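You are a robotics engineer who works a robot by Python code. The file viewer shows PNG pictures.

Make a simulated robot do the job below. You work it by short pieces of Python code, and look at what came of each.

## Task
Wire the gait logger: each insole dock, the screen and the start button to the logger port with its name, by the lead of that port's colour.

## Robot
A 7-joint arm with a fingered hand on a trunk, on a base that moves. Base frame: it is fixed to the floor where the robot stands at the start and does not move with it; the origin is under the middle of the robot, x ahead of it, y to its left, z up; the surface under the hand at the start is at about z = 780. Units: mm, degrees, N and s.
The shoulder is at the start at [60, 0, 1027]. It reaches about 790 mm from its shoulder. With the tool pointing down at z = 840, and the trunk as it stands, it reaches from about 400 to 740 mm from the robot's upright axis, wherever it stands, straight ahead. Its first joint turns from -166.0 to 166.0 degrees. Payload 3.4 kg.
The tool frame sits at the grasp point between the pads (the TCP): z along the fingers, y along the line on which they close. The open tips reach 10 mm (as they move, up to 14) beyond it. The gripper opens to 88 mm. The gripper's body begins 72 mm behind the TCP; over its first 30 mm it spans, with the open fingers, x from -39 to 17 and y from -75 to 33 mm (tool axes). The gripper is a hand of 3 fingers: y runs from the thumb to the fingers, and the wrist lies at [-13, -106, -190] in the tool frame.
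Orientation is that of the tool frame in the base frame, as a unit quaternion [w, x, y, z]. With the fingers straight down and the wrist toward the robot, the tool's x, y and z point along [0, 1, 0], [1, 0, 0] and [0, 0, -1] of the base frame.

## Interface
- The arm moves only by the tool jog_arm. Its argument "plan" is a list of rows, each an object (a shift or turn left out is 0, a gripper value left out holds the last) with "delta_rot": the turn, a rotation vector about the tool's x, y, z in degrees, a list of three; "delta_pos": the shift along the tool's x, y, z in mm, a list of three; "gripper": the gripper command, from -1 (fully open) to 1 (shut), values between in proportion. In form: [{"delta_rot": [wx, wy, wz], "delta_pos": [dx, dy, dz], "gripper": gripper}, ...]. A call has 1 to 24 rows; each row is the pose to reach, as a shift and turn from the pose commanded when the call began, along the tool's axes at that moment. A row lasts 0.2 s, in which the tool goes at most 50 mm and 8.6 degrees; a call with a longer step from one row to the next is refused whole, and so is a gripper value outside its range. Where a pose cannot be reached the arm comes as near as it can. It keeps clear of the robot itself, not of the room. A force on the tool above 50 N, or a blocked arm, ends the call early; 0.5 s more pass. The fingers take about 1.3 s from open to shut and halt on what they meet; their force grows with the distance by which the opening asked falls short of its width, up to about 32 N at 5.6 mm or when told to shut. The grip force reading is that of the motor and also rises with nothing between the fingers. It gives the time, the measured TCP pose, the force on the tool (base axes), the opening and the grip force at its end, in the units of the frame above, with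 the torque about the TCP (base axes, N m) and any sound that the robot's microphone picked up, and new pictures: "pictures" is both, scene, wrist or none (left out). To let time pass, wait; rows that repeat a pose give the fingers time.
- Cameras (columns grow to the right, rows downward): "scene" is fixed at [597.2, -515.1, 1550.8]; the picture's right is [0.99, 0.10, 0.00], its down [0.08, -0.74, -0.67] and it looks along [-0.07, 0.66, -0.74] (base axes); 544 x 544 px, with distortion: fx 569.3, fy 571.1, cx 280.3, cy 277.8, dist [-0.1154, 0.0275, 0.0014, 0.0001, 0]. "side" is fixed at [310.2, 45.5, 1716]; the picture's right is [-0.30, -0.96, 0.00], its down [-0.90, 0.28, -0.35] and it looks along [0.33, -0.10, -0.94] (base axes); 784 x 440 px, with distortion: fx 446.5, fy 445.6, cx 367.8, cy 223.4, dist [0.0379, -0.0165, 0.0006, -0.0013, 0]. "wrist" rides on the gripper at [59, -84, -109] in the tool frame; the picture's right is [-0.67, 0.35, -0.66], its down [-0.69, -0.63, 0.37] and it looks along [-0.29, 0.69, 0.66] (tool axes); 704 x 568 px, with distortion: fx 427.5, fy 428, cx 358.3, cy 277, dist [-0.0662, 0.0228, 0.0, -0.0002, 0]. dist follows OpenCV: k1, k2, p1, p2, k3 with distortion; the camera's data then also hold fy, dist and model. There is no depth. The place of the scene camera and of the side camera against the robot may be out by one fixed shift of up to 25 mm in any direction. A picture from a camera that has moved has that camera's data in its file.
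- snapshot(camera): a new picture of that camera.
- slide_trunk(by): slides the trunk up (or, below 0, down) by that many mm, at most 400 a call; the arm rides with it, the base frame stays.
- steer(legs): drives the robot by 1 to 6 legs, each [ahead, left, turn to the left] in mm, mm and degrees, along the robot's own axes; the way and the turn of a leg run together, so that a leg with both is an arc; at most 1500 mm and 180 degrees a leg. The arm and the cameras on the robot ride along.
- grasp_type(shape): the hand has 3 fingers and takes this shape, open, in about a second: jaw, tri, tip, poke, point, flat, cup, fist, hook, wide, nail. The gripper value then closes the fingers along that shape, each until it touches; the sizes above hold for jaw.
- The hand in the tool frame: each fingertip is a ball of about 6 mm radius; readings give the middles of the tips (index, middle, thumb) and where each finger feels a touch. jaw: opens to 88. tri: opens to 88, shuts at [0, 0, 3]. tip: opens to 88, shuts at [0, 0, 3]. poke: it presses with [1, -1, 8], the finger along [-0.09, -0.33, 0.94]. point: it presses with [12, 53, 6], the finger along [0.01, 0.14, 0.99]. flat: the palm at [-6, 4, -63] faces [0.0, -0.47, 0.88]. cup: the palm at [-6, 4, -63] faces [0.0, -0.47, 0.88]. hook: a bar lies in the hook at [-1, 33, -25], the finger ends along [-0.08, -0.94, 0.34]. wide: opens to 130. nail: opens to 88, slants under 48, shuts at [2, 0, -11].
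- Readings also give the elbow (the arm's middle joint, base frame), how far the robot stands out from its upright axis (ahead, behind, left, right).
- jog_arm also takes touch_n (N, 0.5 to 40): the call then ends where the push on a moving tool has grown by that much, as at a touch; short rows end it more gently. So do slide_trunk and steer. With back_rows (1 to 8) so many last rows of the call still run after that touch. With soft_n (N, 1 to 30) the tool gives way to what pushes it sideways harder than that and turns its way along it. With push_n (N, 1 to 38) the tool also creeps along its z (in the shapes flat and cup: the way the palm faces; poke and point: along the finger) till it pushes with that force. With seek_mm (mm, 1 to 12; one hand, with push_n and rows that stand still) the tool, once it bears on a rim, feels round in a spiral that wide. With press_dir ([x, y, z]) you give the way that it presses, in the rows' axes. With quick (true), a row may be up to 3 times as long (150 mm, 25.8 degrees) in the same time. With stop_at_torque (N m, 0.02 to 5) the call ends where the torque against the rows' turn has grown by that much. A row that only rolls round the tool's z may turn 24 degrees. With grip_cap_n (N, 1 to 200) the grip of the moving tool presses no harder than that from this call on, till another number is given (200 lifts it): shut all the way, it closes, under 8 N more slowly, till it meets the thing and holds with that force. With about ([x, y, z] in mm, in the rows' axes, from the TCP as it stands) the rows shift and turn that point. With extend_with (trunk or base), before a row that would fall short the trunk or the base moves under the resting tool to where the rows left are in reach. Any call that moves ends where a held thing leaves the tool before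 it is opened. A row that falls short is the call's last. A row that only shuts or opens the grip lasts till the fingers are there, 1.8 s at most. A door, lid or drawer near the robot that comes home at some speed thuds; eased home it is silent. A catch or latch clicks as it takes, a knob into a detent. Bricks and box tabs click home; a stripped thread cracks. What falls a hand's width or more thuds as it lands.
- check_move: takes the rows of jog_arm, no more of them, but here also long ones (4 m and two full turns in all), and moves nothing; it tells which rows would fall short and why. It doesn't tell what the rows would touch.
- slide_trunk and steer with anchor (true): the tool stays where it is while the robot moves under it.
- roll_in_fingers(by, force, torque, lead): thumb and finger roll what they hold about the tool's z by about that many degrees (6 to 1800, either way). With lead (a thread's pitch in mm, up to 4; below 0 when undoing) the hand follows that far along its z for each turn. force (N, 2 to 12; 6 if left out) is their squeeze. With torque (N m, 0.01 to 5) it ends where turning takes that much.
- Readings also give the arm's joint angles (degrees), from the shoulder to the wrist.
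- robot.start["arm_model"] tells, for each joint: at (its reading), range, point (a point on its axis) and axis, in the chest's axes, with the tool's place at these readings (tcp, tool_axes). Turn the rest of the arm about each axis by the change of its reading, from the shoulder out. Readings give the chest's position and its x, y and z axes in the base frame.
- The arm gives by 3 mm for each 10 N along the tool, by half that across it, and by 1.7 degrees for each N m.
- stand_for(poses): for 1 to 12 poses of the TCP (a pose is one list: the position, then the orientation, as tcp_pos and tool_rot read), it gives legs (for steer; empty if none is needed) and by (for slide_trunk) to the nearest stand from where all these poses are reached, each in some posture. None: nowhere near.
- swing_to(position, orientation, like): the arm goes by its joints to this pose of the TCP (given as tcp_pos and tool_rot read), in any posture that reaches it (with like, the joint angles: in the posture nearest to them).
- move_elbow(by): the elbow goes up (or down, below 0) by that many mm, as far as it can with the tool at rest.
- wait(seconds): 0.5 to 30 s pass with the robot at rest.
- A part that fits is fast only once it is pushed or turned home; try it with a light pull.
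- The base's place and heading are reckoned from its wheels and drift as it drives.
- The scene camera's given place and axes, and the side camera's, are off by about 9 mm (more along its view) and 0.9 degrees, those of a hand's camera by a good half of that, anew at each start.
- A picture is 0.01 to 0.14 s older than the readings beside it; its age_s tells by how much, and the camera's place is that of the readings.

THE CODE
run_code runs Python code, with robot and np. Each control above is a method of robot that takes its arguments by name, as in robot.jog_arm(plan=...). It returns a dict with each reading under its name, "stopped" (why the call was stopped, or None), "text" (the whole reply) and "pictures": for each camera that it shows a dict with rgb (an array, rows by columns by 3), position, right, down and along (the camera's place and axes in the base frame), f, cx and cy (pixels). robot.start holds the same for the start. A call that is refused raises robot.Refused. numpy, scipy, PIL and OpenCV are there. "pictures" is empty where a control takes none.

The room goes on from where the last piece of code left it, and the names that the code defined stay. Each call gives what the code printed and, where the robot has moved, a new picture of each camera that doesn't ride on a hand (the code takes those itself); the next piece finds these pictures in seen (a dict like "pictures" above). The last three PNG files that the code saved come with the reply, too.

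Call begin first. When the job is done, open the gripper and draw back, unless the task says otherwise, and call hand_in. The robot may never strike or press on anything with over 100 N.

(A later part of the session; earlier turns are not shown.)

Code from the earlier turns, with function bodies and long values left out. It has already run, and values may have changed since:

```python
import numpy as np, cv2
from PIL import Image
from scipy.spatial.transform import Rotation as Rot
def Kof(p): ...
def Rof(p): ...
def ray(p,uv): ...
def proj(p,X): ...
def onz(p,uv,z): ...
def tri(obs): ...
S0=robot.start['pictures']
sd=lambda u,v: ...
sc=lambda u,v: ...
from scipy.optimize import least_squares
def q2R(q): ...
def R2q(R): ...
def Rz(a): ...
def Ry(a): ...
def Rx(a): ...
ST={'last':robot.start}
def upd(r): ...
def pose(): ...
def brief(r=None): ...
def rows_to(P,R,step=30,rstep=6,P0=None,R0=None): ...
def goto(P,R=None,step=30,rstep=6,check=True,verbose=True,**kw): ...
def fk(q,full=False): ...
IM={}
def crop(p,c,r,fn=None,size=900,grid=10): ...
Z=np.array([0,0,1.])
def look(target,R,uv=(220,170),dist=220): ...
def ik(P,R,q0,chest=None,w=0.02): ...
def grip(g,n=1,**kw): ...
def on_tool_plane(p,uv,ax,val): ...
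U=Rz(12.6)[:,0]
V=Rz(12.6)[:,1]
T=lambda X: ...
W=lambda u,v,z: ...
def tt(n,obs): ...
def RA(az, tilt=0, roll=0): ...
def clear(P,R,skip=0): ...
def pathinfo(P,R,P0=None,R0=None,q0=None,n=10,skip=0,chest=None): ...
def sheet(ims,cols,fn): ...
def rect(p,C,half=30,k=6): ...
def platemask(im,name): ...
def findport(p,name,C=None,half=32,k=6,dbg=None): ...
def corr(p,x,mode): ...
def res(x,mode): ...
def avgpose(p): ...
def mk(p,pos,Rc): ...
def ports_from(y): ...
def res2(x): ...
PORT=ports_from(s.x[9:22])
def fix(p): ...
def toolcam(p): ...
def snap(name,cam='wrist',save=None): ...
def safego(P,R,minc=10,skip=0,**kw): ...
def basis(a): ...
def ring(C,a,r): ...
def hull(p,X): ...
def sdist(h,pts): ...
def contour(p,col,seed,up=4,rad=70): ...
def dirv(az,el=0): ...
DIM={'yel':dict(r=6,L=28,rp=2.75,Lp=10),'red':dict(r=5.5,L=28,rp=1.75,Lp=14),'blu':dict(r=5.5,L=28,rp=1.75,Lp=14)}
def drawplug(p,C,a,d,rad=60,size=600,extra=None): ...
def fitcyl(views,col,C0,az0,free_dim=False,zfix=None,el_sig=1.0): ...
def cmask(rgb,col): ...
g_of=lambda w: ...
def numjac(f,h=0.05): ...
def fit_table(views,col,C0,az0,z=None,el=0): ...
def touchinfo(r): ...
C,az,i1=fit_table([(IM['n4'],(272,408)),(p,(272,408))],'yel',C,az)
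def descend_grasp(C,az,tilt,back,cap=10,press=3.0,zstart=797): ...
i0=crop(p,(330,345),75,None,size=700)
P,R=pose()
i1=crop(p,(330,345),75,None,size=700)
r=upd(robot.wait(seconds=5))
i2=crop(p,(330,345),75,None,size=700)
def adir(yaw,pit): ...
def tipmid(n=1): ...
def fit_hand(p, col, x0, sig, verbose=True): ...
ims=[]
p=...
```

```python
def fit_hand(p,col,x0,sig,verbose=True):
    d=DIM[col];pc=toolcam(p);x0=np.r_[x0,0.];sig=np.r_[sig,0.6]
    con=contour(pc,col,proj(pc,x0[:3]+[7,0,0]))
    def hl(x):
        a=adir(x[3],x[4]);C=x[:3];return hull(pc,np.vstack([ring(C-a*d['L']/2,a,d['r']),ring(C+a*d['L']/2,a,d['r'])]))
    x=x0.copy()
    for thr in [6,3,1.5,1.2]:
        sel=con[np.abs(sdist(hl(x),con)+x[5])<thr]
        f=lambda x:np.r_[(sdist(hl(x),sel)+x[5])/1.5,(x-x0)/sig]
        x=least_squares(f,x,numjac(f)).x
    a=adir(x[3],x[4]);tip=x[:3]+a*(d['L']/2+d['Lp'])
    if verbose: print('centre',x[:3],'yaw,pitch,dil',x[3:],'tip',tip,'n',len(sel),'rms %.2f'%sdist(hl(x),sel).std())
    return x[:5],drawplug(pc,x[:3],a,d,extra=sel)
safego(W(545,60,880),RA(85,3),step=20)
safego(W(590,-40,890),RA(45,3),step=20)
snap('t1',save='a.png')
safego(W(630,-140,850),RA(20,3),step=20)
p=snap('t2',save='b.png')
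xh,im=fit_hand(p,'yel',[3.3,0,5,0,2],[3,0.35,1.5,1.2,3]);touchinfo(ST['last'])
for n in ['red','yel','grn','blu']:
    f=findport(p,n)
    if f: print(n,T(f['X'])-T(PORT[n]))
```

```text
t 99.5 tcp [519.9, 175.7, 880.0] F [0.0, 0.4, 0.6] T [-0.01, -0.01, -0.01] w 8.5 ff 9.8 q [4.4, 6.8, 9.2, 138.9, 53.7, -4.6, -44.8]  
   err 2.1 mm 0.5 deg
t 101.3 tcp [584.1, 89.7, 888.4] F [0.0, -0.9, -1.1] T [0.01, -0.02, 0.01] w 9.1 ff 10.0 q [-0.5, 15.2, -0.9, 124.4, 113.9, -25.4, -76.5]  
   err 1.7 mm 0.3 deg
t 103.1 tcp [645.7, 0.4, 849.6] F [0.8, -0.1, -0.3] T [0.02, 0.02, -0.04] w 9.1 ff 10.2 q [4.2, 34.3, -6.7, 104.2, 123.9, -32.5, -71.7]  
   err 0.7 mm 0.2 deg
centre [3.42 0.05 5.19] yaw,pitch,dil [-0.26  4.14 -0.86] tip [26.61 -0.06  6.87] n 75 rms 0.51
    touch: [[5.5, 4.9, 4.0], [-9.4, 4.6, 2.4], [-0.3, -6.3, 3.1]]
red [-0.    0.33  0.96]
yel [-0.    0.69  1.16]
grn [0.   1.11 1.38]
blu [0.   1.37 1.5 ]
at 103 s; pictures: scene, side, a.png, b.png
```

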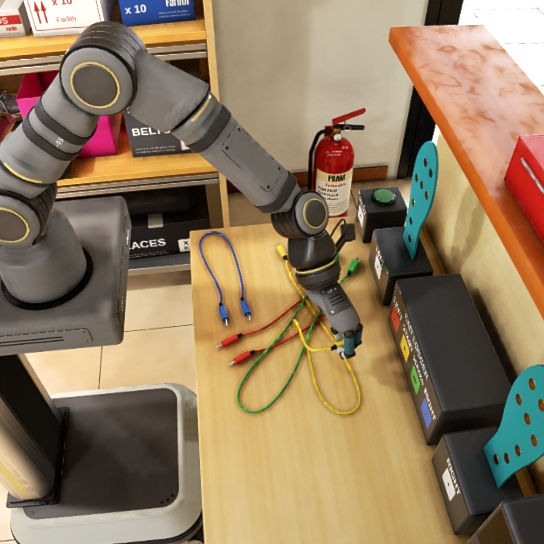

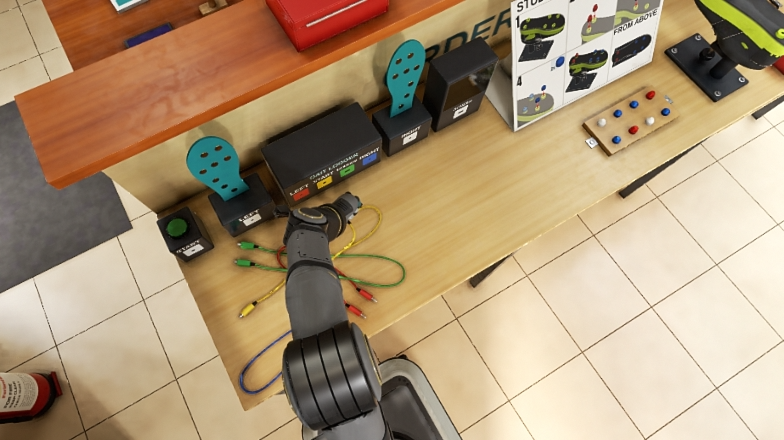

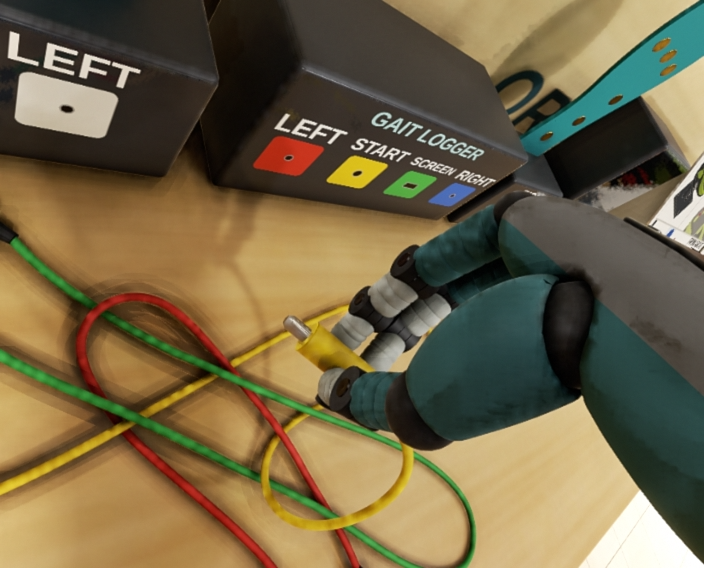

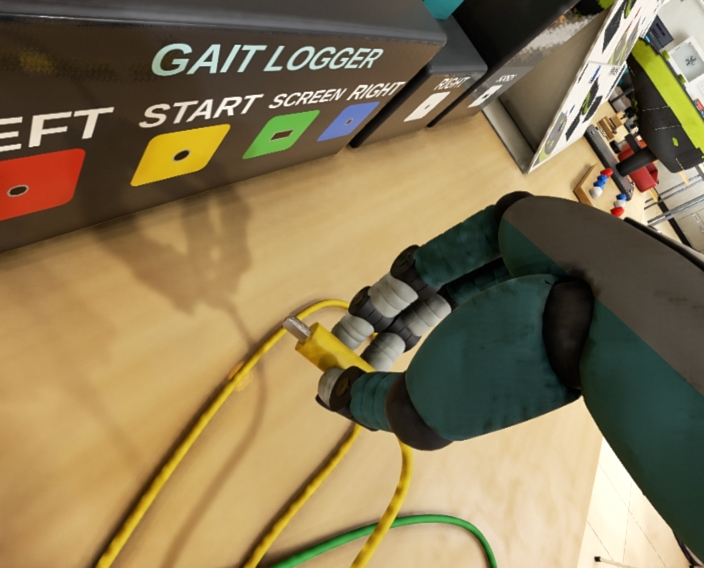

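```python
FAZ={'red':0.5,'yel':0.5,'grn':0.5,'blu':0.5,'START':0,'LEFT':0,'RIGHT':0,'SCREEN':0}
def tipT(xh,col): d=DIM[col];return xh[:3]+adir(xh[3],xh[4])*(d['L']/2+d['Lp'])
def Rins(xh,port,roll=0,extra_tilt=0):
    # tool rotation that lays the plug's axis on the port's axis
    R=RA(FAZ[port],xh[4]+extra_tilt,roll);a=R@adir(xh[3],xh[4]+extra_tilt);n=dirv(FAZ[port])
    return Rot.from_rotvec(np.cross(a,n)).as_matrix()@R
def tiperr(xh,col,port,p=None):
    P,R=pose() if p is None else (p['tcp'],p['Rt'])
    return T(P+R@tipT(xh,col))-T(PORT[port])
def place(xh,col,port,gap,R,off=(0,0),name='pl',tol=0.5,n=3,**kw):
    tg=PORT[port]-dirv(FAZ[port])*gap+V*off[0]+Z*off[1]
    goto(tg-R@tipT(xh,col),R,verbose=False,**kw)
    for i in range(n):
        p=snap(name);e=p['tcp']+p['Rt']@tipT(xh,col)-tg
        print('  tip off (u,v,z)',T(e),'rot off %.1f'%np.degrees(Rot.from_matrix(p['Rt'].T@R).magnitude()))
        if np.linalg.norm(T(e)[1:])<tol or i==n-1:break
        upd(robot.jog_arm(plan=[dict(delta_pos=(p['Rt'].T@(-e*0.8)).tolist())]*2))
    return p
xh[4]=3.0
Ri=Rins(xh,'yel',extra_tilt=1)
print(clear(PORT['yel']-Ri@tipT(xh,'yel')+U*9.5,Ri))
p=place(xh,'yel','yel',50,Ri,n=1);Image.fromarray(p['rgb']).save('a.png')
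f=findport(p,'yel');print(f and T(f['X'])-T(PORT['yel']))
xh,im=fit_hand(p,'yel',[3.3,0,5,0,2],[3,0.35,1.5,1.2,3])
Ri=Rins(xh,'yel',extra_tilt=1)
p=place(xh,'yel','yel',8,Ri);Image.fromarray(p['rgb']).save('b.png')
xh2,im=fit_hand(p,'yel',[3.3,0,5,0,2],[3,0.35,1.5,1.2,3]);brief()
crop(seen['scene'] if False else snap('s','scene'),proj(S0['scene'],PORT['yel']),45,'c.png')
```

```text
(np.float64(-1.4), 'logger', 3)
  tip off (u,v,z) [-0.82 -0.24  0.4 ] rot off 0.4
[ 0.   -0.8   0.15]
centre [2.55 0.03 5.09] yaw,pitch,dil [-0.22  3.41 -0.52] tip [25.75 -0.06  6.48] n 28 rms 0.56
  tip off (u,v,z) [-0.37  0.21  0.22] rot off 0.1
centre [1.91 0.07 4.94] yaw,pitch,dil [-0.2   4.25 -1.03] tip [25.09 -0.01  6.66] n 69 rms 0.53
t 105.2 tcp [711.9, 8.8, 830.3] F [-0.4, -0.2, 0.9] T [0.03, 0.05, -0.05] w 9.3 ff 10.2 q [4.4, 54.4, -4.1, 72.2, 137.2, -52.9, -69.0]
at 105 s; pictures: scene, side, a.png, b.png, c.png
```

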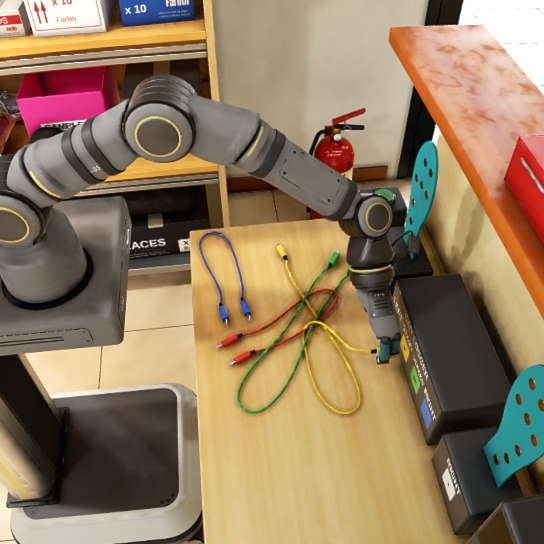

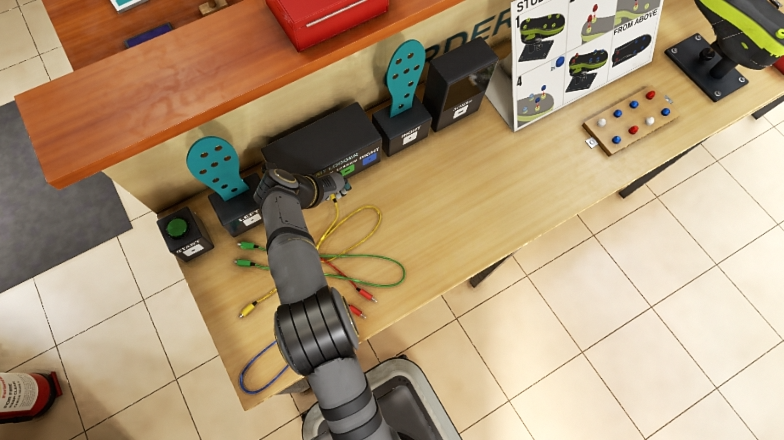

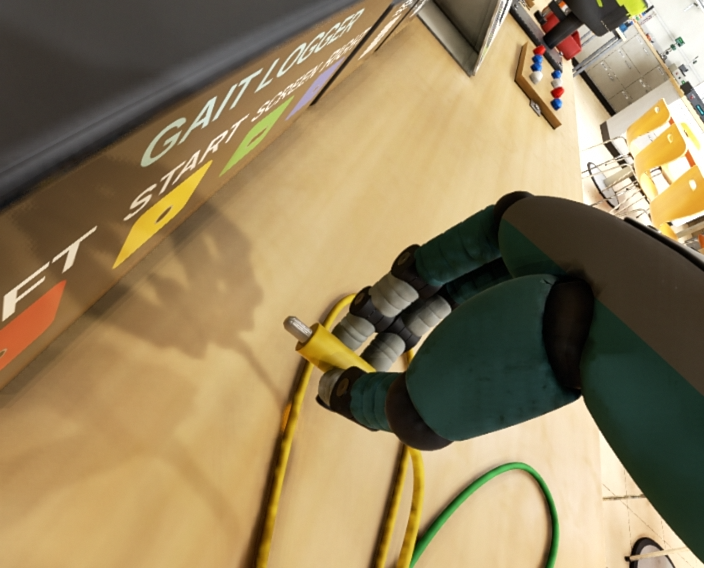

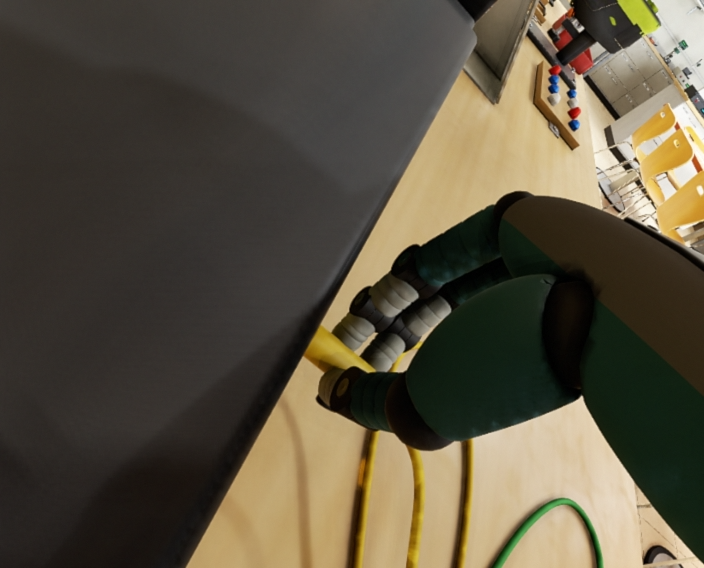

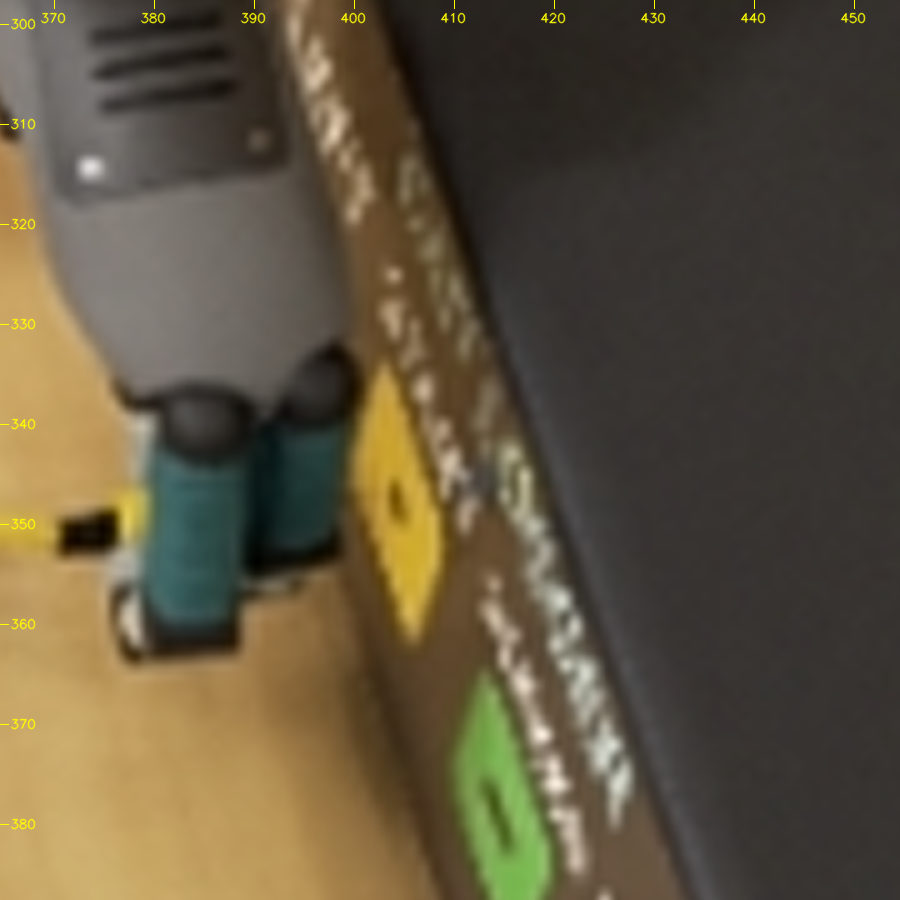

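```python
xh=np.array([3.3,0.05,5.15,-0.2,3.9])
def push(dist,port,step=0.6,touch=3,**kw):
    P,R=pose();d=R.T@dirv(FAZ[port])*dist;n=int(min(24,max(1,np.ceil(abs(dist)/step))))
    if touch: kw['touch_n']=touch
    r=upd(robot.jog_arm(plan=[dict(delta_pos=(d*i/n).tolist()) for i in range(1,n+1)],**kw))
    rep(port);return r
def rep(port):
    r=ST['last'];print('tip',tiperr(xh,COL,port),'F(u,v,z)',T(np.array(r['ft_force'])),'w',r['gripper_width'],'ff',r['finger_force'],(r['stopped'] or '')[:90]);touchinfo(r)
COL='yel'
rep('yel')
r=push(12,'yel')
print(r['text'])
```

```text
tip [-8.05 -0.62  0.35] F(u,v,z) [-0.43 -0.11  0.9 ] w 9.3 ff 10.2 
    touch: [[5.5, 5.4, 3.1], [-8.6, 5.0, 3.4], [-0.1, -6.2, 3.0]]
tip [ 1.05 -0.3  -0.4 ] F(u,v,z) [-1.56 -0.57 -0.3 ] w 8.8 ff 10.0 stopped in row 20: the force on the tool changed by as much as was asked; the commanded po
    touch: [[5.2, 6.0, 3.0], [-9.3, 5.7, 2.2], [0.1, -5.3, 2.7]]
time_s: 109.6
tcp_pos: [720.7, 11.1, 829.5]
tool_rot: [-0.004, 0.993, 0.113, 0.039]
ft_force: [-1.4, -0.9, -0.3]
torque: [0.0, 0.01, -0.02]
gripper_width: 8.8
finger_force: 10.0
shape: jaw
fingertips: [[5.8, 8.7, 2.6], [-8.7, 9.4, 1.6], [0.4, -10.3, 1.9]]
touch: [[5.2, 6.0, 3.0], [-9.3, 5.7, 2.2], [0.1, -5.3, 2.7]]
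joint angles: [4.8, 56.6, -3.4, 68.0, 137.6, -54.5, -70.2]
elbow: [395.5, 88.2, 1164.3]
joints allow a turn about the tool's z of: [30.0, -80.0]
trunk travel left (down, up): [-524.0, 66.0]
robot x, y, heading: [103.7, 44.0, 12.3]
stands out: [662.0, 272.0, 270.0, 280.0]
chest position: [103.9, 44.2, 1052.3]
chest axes: [[0.9758, 0.2187, 0.0], [-0.2187, 0.9758, -0.0003], [-0.0001, 0.0003, 1.0]]
stopped in row 20: the force on the tool changed by as much as was asked; the commanded pose now lies on the row's line, as far along as the tool got
at 110 s; pictures: scene, side
```

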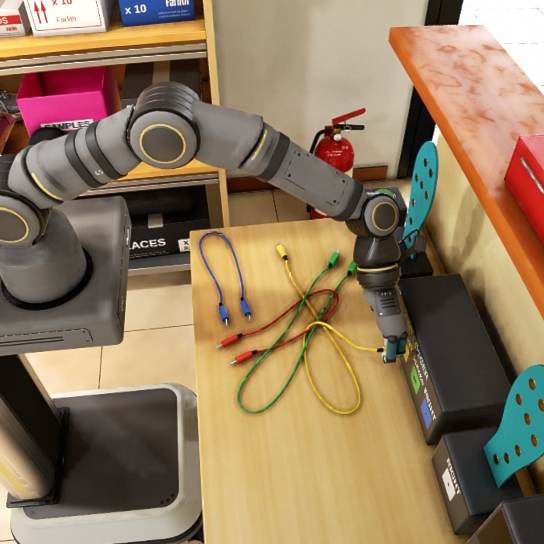

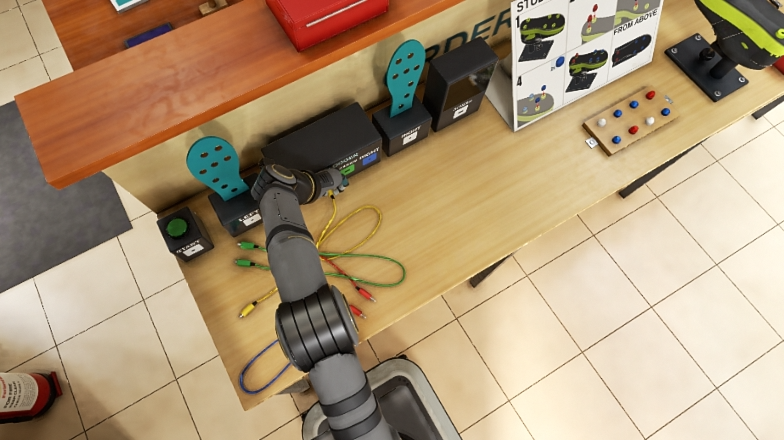

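```python
def seek(port,f=8,mm=3,n=3):
    P,R=pose();d=R.T@dirv(FAZ[port])
    r=upd(robot.jog_arm(plan=[dict(delta_pos=[0,0,0])]*n,push_n=f,seek_mm=mm,press_dir=d.tolist()))
    rep(port);print([l for l in r['text'].split('\n') if ':' not in l[:34] or 'seek' in l]);return r
r=seek('yel',8,3);print(r['text'])
p=snap('k1');crop(p,(340,350),80,'a.png')
```

```text
tip [17.18 -1.99  7.27] F(u,v,z) [-4.6   0.52  0.4 ] w 4.5 ff 5.3 stopped in row 3: it sank and bears again, or is held from two sides; the commanded pose i
    touch: [[6.8, 2.3, 2.3], [-11.5, 5.1, 7.9], [-1.2, -2.3, 4.9]]
["joints allow a turn about the tool's z of: [20.0, -70.0]", 'the tool went since the first touch: [14.8, 0.8, 6.7]']
time_s: 127.5
tcp_pos: [736.5, 13.4, 835.7]
tool_rot: [-0.016, 0.993, 0.102, 0.065]
ft_force: [-4.6, -0.5, 0.4]
mean force: [-4.35, -0.3, 0.38]
torque: [-0.01, -0.03, -0.02]
gripper_width: 4.5
finger_force: 5.3
shape: jaw
fingertips: [[5.2, 3.5, 1.8], [-10.0, 8.0, 4.0], [-0.9, -4.0, 1.3]]
touch: [[6.8, 2.3, 2.3], [-11.5, 5.1, 7.9], [-1.2, -2.3, 4.9]]
joint angles: [6.9, 57.8, -0.9, 64.5, 136.8, -54.7, -69.0]
elbow: [401.1, 79.6, 1162.9]
joints allow a turn about the tool's z of: [20.0, -70.0]
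the tool went since the first touch: [14.8, 0.8, 6.7]
trunk travel left (down, up): [-524.0, 66.0]
robot x, y, heading: [103.7, 44.0, 12.3]
stands out: [672.0, 272.0, 270.0, 280.0]
chest position: [103.5, 44.2, 1052.4]
chest axes: [[0.9758, 0.2187, 0.0004], [-0.2187, 0.9758, -0.0004], [-0.0005, 0.0003, 1.0]]
stopped in row 3: it sank and bears again, or is held from two sides; the commanded pose is now the measured one
at 128 s; pictures: scene, side, a.png
```

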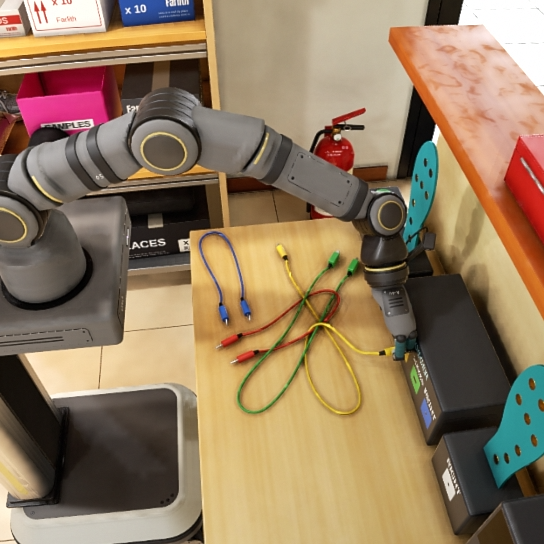

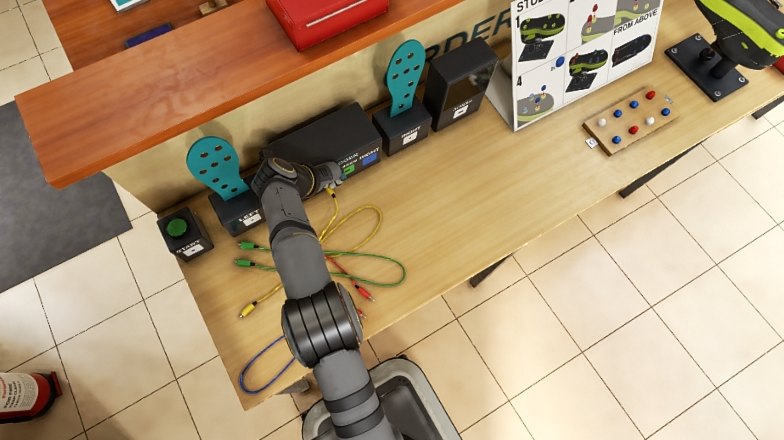

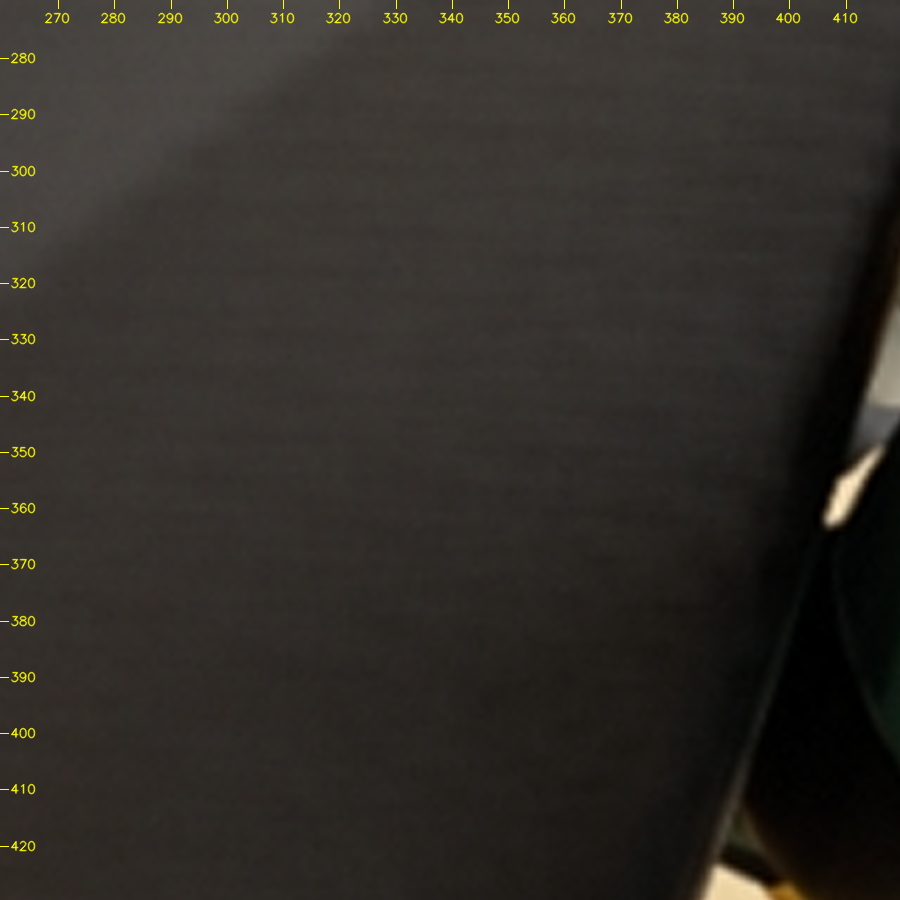

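```python
def fixedviews(X,fn='a.png',r1=40,r2=32,size=700,off=True):
    a=snap('s','scene');b=snap('sd','side')
    sheet([crop(a,proj(a,X),r1,None,size=size),crop(b,proj(b,X),r2,None,size=size)],2,fn)
fixedviews(PORT['yel']-U*15)
Image.fromarray(IM['k1']['rgb']).save('b.png')
```

```text
at 128 s; pictures: a.png, b.png
```

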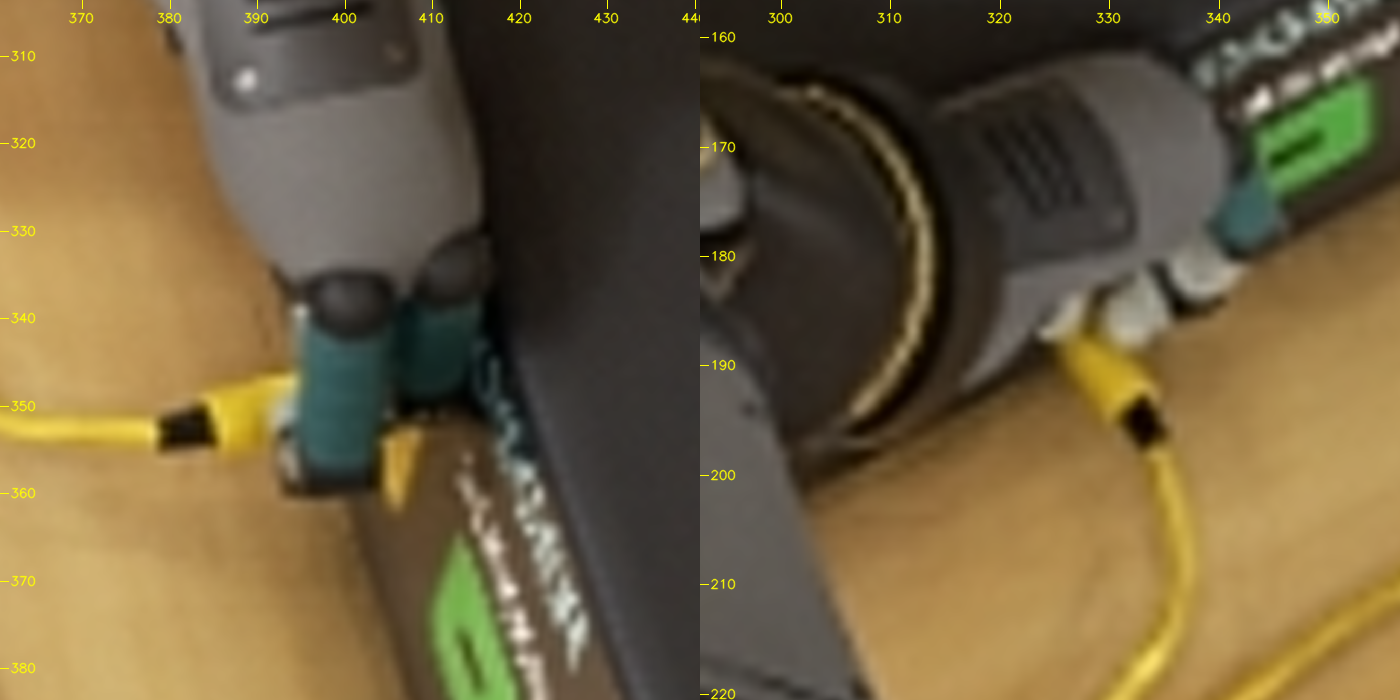

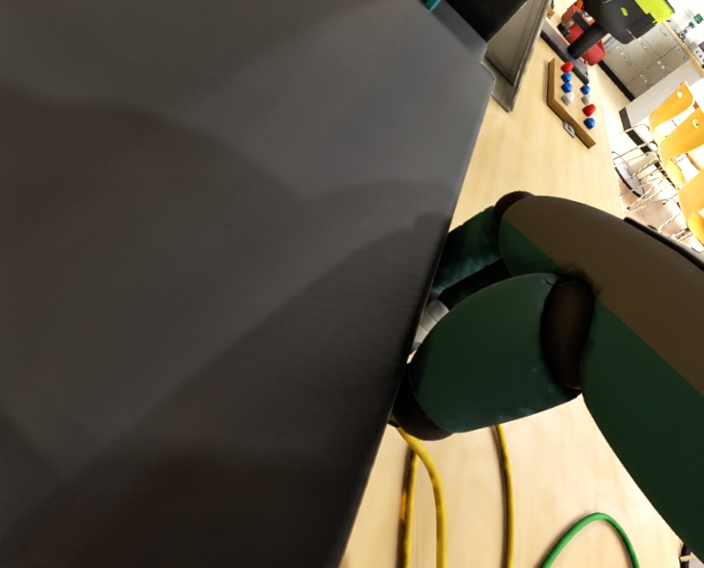

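```python
# refine fixed cameras from start pictures with known points
known=[(PORT['START'],sd(222,806),sc(714,168)),(PORT['LEFT'],sd(427,698),sc(778,362)),(PORT['red'],sd(599,611),sc(842,560)),(PORT['yel'],sd(681,569),sc(879,668)),(PORT['grn'],sd(761,527),sc(917,783)),(PORT['blu'],sd(839,487),sc(958,910)),(PORT['RIGHT'],sd(980,413),sc(1043,1176)),(PORT['SCREEN'],sd(1157,322),None),
(W(531.4,113.4,786.2),sd(455,1063),sc(343,322)),(W(570.3,123.4,786.2),sd(412,1015),sc(417,302)),(W(457.6,-68.8,785.7),sd(790,1018),sc(223,638))]
FX={}
for j,cn in [(1,'side'),(2,'scene')]:
    p0=S0[cn]
    def cam(x): return mk(p0,p0['position']+x[:3],Rot.from_rotvec(x[3:],degrees=True).as_matrix()@Rof(p0))
    def f(x): return np.r_[np.concatenate([(proj(cam(x),k[0])-k[j])/0.4 for k in known if k[j]]),x[:3]/12,x[3:]/0.8]
    s=least_squares(f,np.zeros(6),loss='soft_l1');FX[cn]=cam(s.x);print(cn,s.x,s.fun[:-6]*0.4)
def fx(cn,p=None):
    p=p or robot.snapshot(camera=cn)['pictures'][cn];q=dict(FX[cn]);q['rgb']=p['rgb'];return q
def fixedviews(X,fn='a.png',r1=40,r2=32,size=700):
    a=fx('scene');b=fx('side');IM['s']=a;IM['sd']=b
    sheet([crop(a,proj(a,X),r1,None,size=size),crop(b,proj(b,X),r2,None,size=size)],2,fn)
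A,e=tri([(FX['scene'],(385,352.2)),(FX['side'],(331.8,193.2))]);print('body rear',T(A)-T(PORT['yel']),e)
B,e=tri([(FX['scene'],(379,353)),(FX['side'],(334.3,196.5))]);print('relief end',T(B)-T(PORT['yel']),e)
Cc,e=tri([(FX['scene'],(394,350)),(FX['side'],(327.8,188.8))]);print('body',T(Cc)-T(PORT['yel']),e)
P,R=pose();print([T(P+R@np.array(f))-T(PORT['yel']) for f in ST['last']['fingertips']])
```

```text
side [-5.39  7.73  4.69 -0.11 -0.02 -0.01] [-0.68  0.18  0.16  0.46  0.19 -0.04  0.06 -0.09 -0.01  0.11  0.02 -0.03  0.13  0.1   0.04 -0.14  0.1   0.08  0.03 -0.24 -0.5  -0.33]
scene [-10.75   7.88  18.43   0.7   -1.01   0.15] [-0.33  0.14 -0.19 -0.45  0.18 -0.68 -0.15 -0.49 -0.05  0.2   0.    0.26  0.07  0.23  0.3   0.5   0.26  0.36 -0.08 -1.05]
body rear [-31.1   -2.38  -3.86] [0.31 0.31]
relief end [-41.23  -3.24  -2.97] [0.31 0.31]
body [-16.21   0.17  -4.66] [0.37 0.37]
[array([-4.63, -5.26,  9.28]), array([-19.47,  -9.47,   5.  ]), array([-10.64,   2.33,   9.1 ])]
at 128 s; pictures: none, as the robot has not moved
```

```python
P,R=pose()
r=upd(robot.jog_arm(plan=[dict(delta_pos=(R.T@(-U*1.0)).tolist(),gripper=g_of(24))]*4));rep('yel')
P,R=pose();goto(P+Z*25-U*6,R,step=8)
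fixedviews(PORT['yel']-U*15)
safego(W(625,-150,875),RA(25,15))
p=snap('k2',save='b.png');crop(p,proj(p,PORT['yel']-U*15),70,'c.png')
```

```text
tip [16.6  -2.28  6.97] F(u,v,z) [-0.2  -0.88 -0.2 ] w 25.0 ff 0.0 
    touch: [[12.6, 27.8, -8.4], -, -]
t 130.2 tcp [731.2, 13.0, 860.6] F [-0.1, -0.4, -0.5] T [0.01, 0.02, -0.02] w 23.3 ff 0.1 q [7.3, 53.2, -0.3, 67.9, 136.7, -55.5, -69.7]  
   err 1.7 mm 0.2 deg
REFUSED [  4.56  25.97 -12.53 115.06 108.71 -15.03 -57.86] 0.0 (np.float64(6.8), 'logger', 3)
Traceback (most recent call last):
  File "code34", line 6, in <module>
    safego(W(625,-150,875),RA(25,15))
    ~~~~~~^^^^^^^^^^^^^^^^^^^^^^^^^^^
  File "code19", line 4, in safego
    if c[0]<minc or e>3: print('REFUSED',q,e,c);raise RuntimeError('path')
                                                ^^^^^^^^^^^^^^^^^^^^^^^^^^
RuntimeError: path
at 130 s; pictures: scene, side, a.png
```

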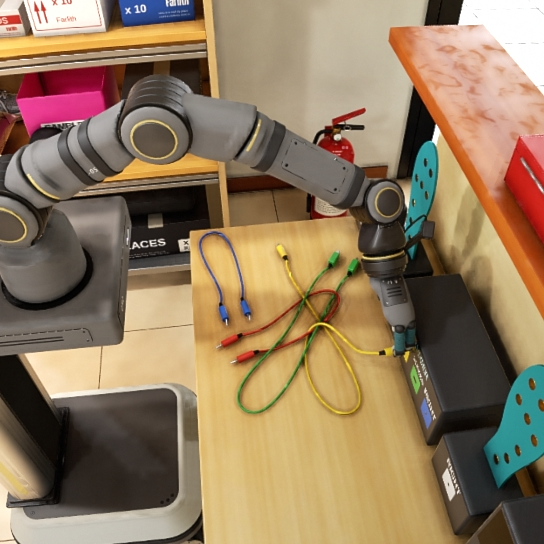

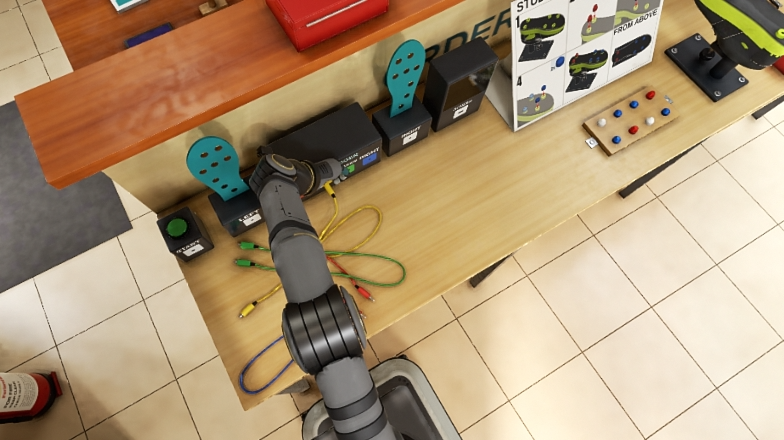

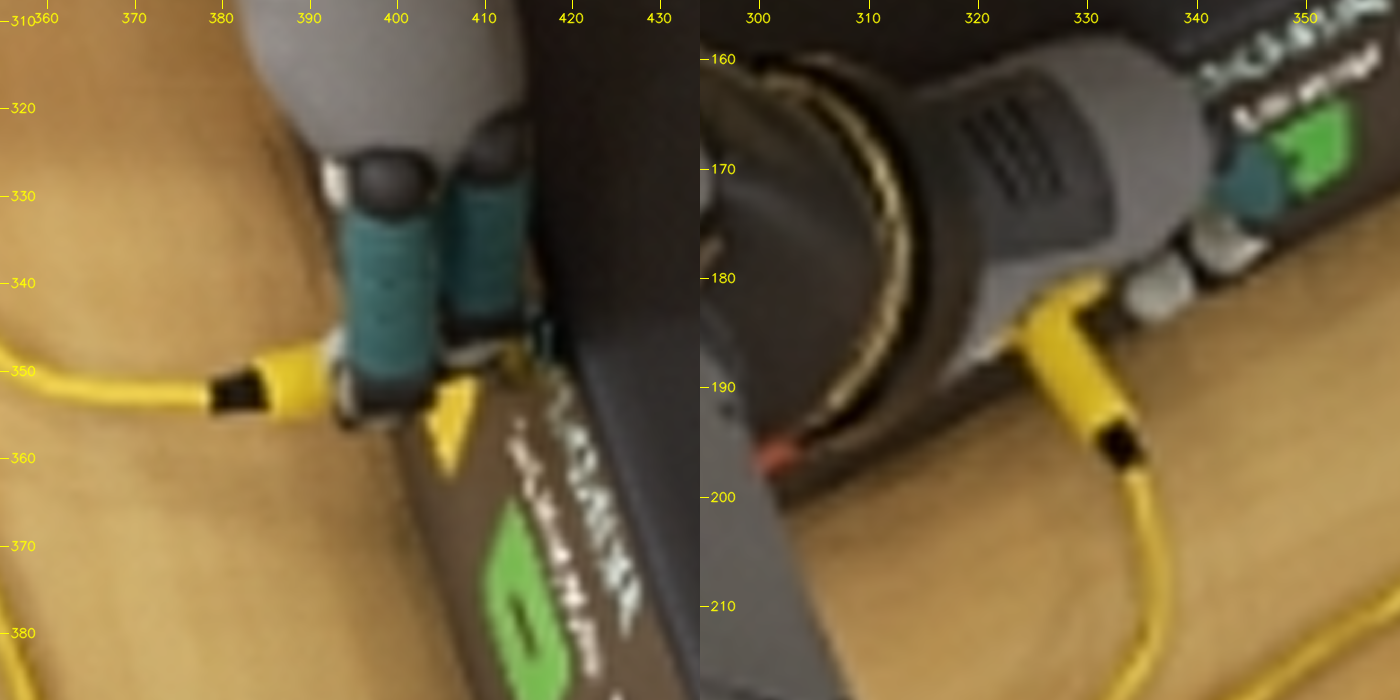

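```python
P,R=pose();goto(P+Z*20-U*30,R)
safego(W(655,-150,865),RA(10,30))
p=snap('k2',save='b.png')
def seatview(p,port,col,gap=0,rad=60,size=700):
    d=DIM[col];a=dirv(FAZ[port]);return drawplug(p,PORT[port]-a*(d['L']/2+gap),a,d,rad=rad,size=size)
i0=seatview(p,'yel','yel')
safego(W(675,-160,865),RA(0,30))
p=snap('k3');i1=seatview(p,'yel','yel');sheet([i0,i1],2,'a.png')
```

```text
t 131.1 tcp [700.8, 5.3, 880.7] F [0.7, -0.1, 1.1] T [-0.01, -0.01, 0.02] w 23.3 ff 0.0 q [7.5, 44.2, -0.7, 79.8, 135.3, -52.9, -67.7]  
   err 1.6 mm 0.3 deg
t 132.7 tcp [672.1, -3.8, 864.0] F [0.6, -0.8, -0.1] T [-0.03, 0.0, 0.02] w 23.3 ff 0.1 q [-11.3, 34.4, -27.8, 113.2, 82.2, -12.2, -2.9]  
   err 1.1 mm 0.3 deg
t 133.6 tcp [694.6, -9.7, 866.1] F [-0.3, -0.6, 0.4] T [-0.01, 0.0, -0.02] w 23.3 ff 0.0 q [-7.6, 38.4, -21.8, 104.0, 109.3, -22.1, -22.3]  
   err 1.7 mm 0.1 deg
at 134 s; pictures: scene, side, b.png, a.png
```

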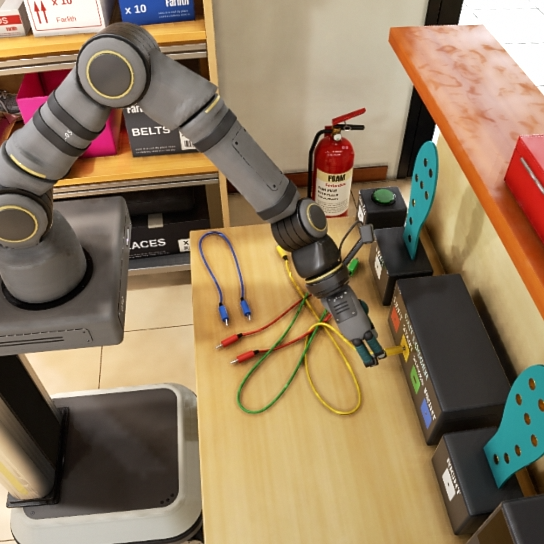

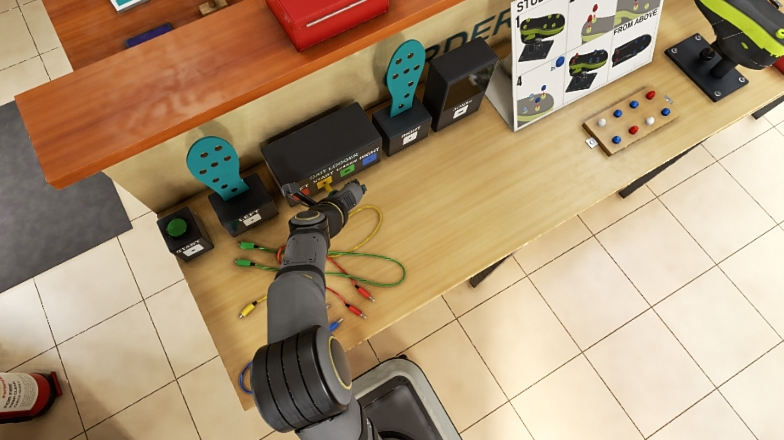

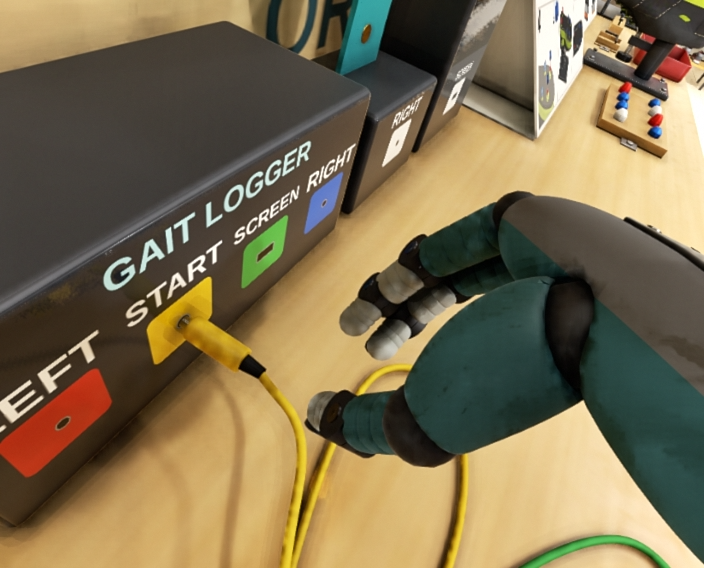

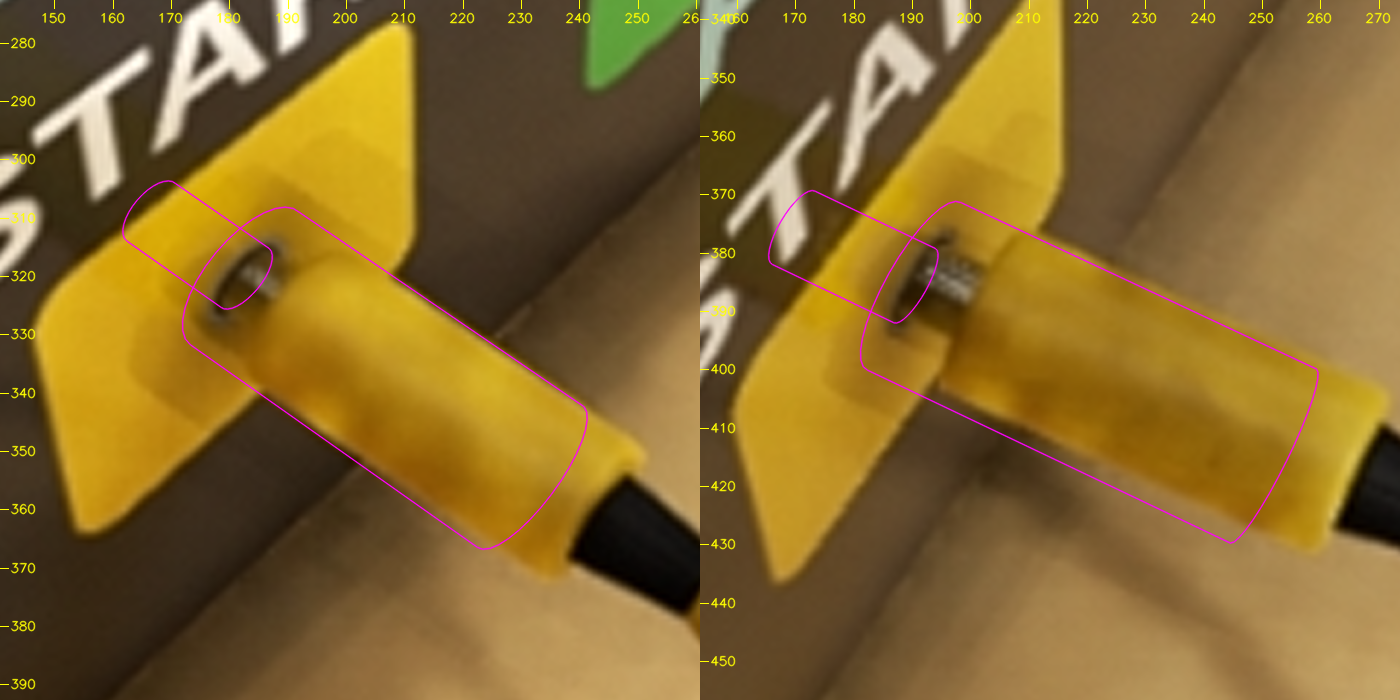

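```python
def regrasp(port,col,gap,back=3.5,tilt=4,cap=28,off=(0,0),zt=2.7,open_w=24):
    global xh,COL
    COL=col;d=DIM[col];R=RA(FAZ[port],tilt)
    xh=np.r_[np.array([0,0,zt])+adir(0,tilt)*back,0,tilt]
    tg=PORT[port]+dirv(FAZ[port])*(d['Lp']-gap)+V*off[0]+Z*off[1]
    P=tg-R@tipT(xh,col)
    if abs(ST['last']['gripper_width']-open_w)>3: grip(g_of(open_w))
    goto(P+Z*30-U*4,R,verbose=False)
    goto(P+Z*12,R,verbose=False)
    place(xh,col,port,gap-d['Lp'],R,off=off,step=4)
    rep(port)
    grip(1,grip_cap_n=cap);rep(port)
regrasp('yel','yel',5,off=(0,-0.3))
for i in range(4):
    r=push(2,'yel',step=0.5,touch=8)
    if r['stopped'] or abs(T(np.array(r['ft_force']))[0])>12:break
fixedviews(PORT['yel']-U*15)
```

```text
tip off (u,v,z) [0.44 0.08 0.18] rot off 0.3
tip [5.22 0.58 0.7 ] F(u,v,z) [0.06 0.7  0.  ] w 23.3 ff 0.1 
grip 1 w 3.5 ff 28.0 [[5.4, 7.9, 3.0], [-6.0, 7.6, 2.3], [-0.6, -8.9, 1.9]] F [-1.1, -1.1, 0.9] 
tip [ 2.43 -1.41  0.85] F(u,v,z) [-1.31 -0.83  0.9 ] w 3.5 ff 28.0 
    touch: [[4.6, 4.5, 3.9], [-5.5, 5.3, 3.7], [0.2, -6.4, 2.6]]
tip [ 6.03  0.51 -0.19] F(u,v,z) [-3.07  0.48  1.3 ] w 2.8 ff 27.9 
    touch: [[4.8, 4.8, 3.7], [-11.4, 4.6, 4.1], [-1.1, -5.4, 2.9]]
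tip [ 6.31  0.86 -0.19] F(u,v,z) [-6.39  0.3  -0.1 ] w 2.7 ff 27.6 
    touch: [[4.9, 4.5, 4.0], [-11.3, 5.1, 4.6], [-0.3, -6.0, 2.5]]
tip [ 7.09 -1.58  1.15] F(u,v,z) [-11.16   0.04   0.3 ] w 2.5 ff 28.5 
    touch: [[5.0, 4.9, 4.0], [-10.6, 4.8, 4.0], [-0.3, -6.1, 3.9]]
tip [ 7.3  -1.17  0.7 ] F(u,v,z) [-13.17   0.69   2.3 ] w 2.5 ff 27.7 
    touch: [[4.3, 4.8, 4.1], [-12.3, 4.9, 4.7], [-2.8, -6.0, 2.8]]
at 144 s; pictures: scene, side, a.png
```

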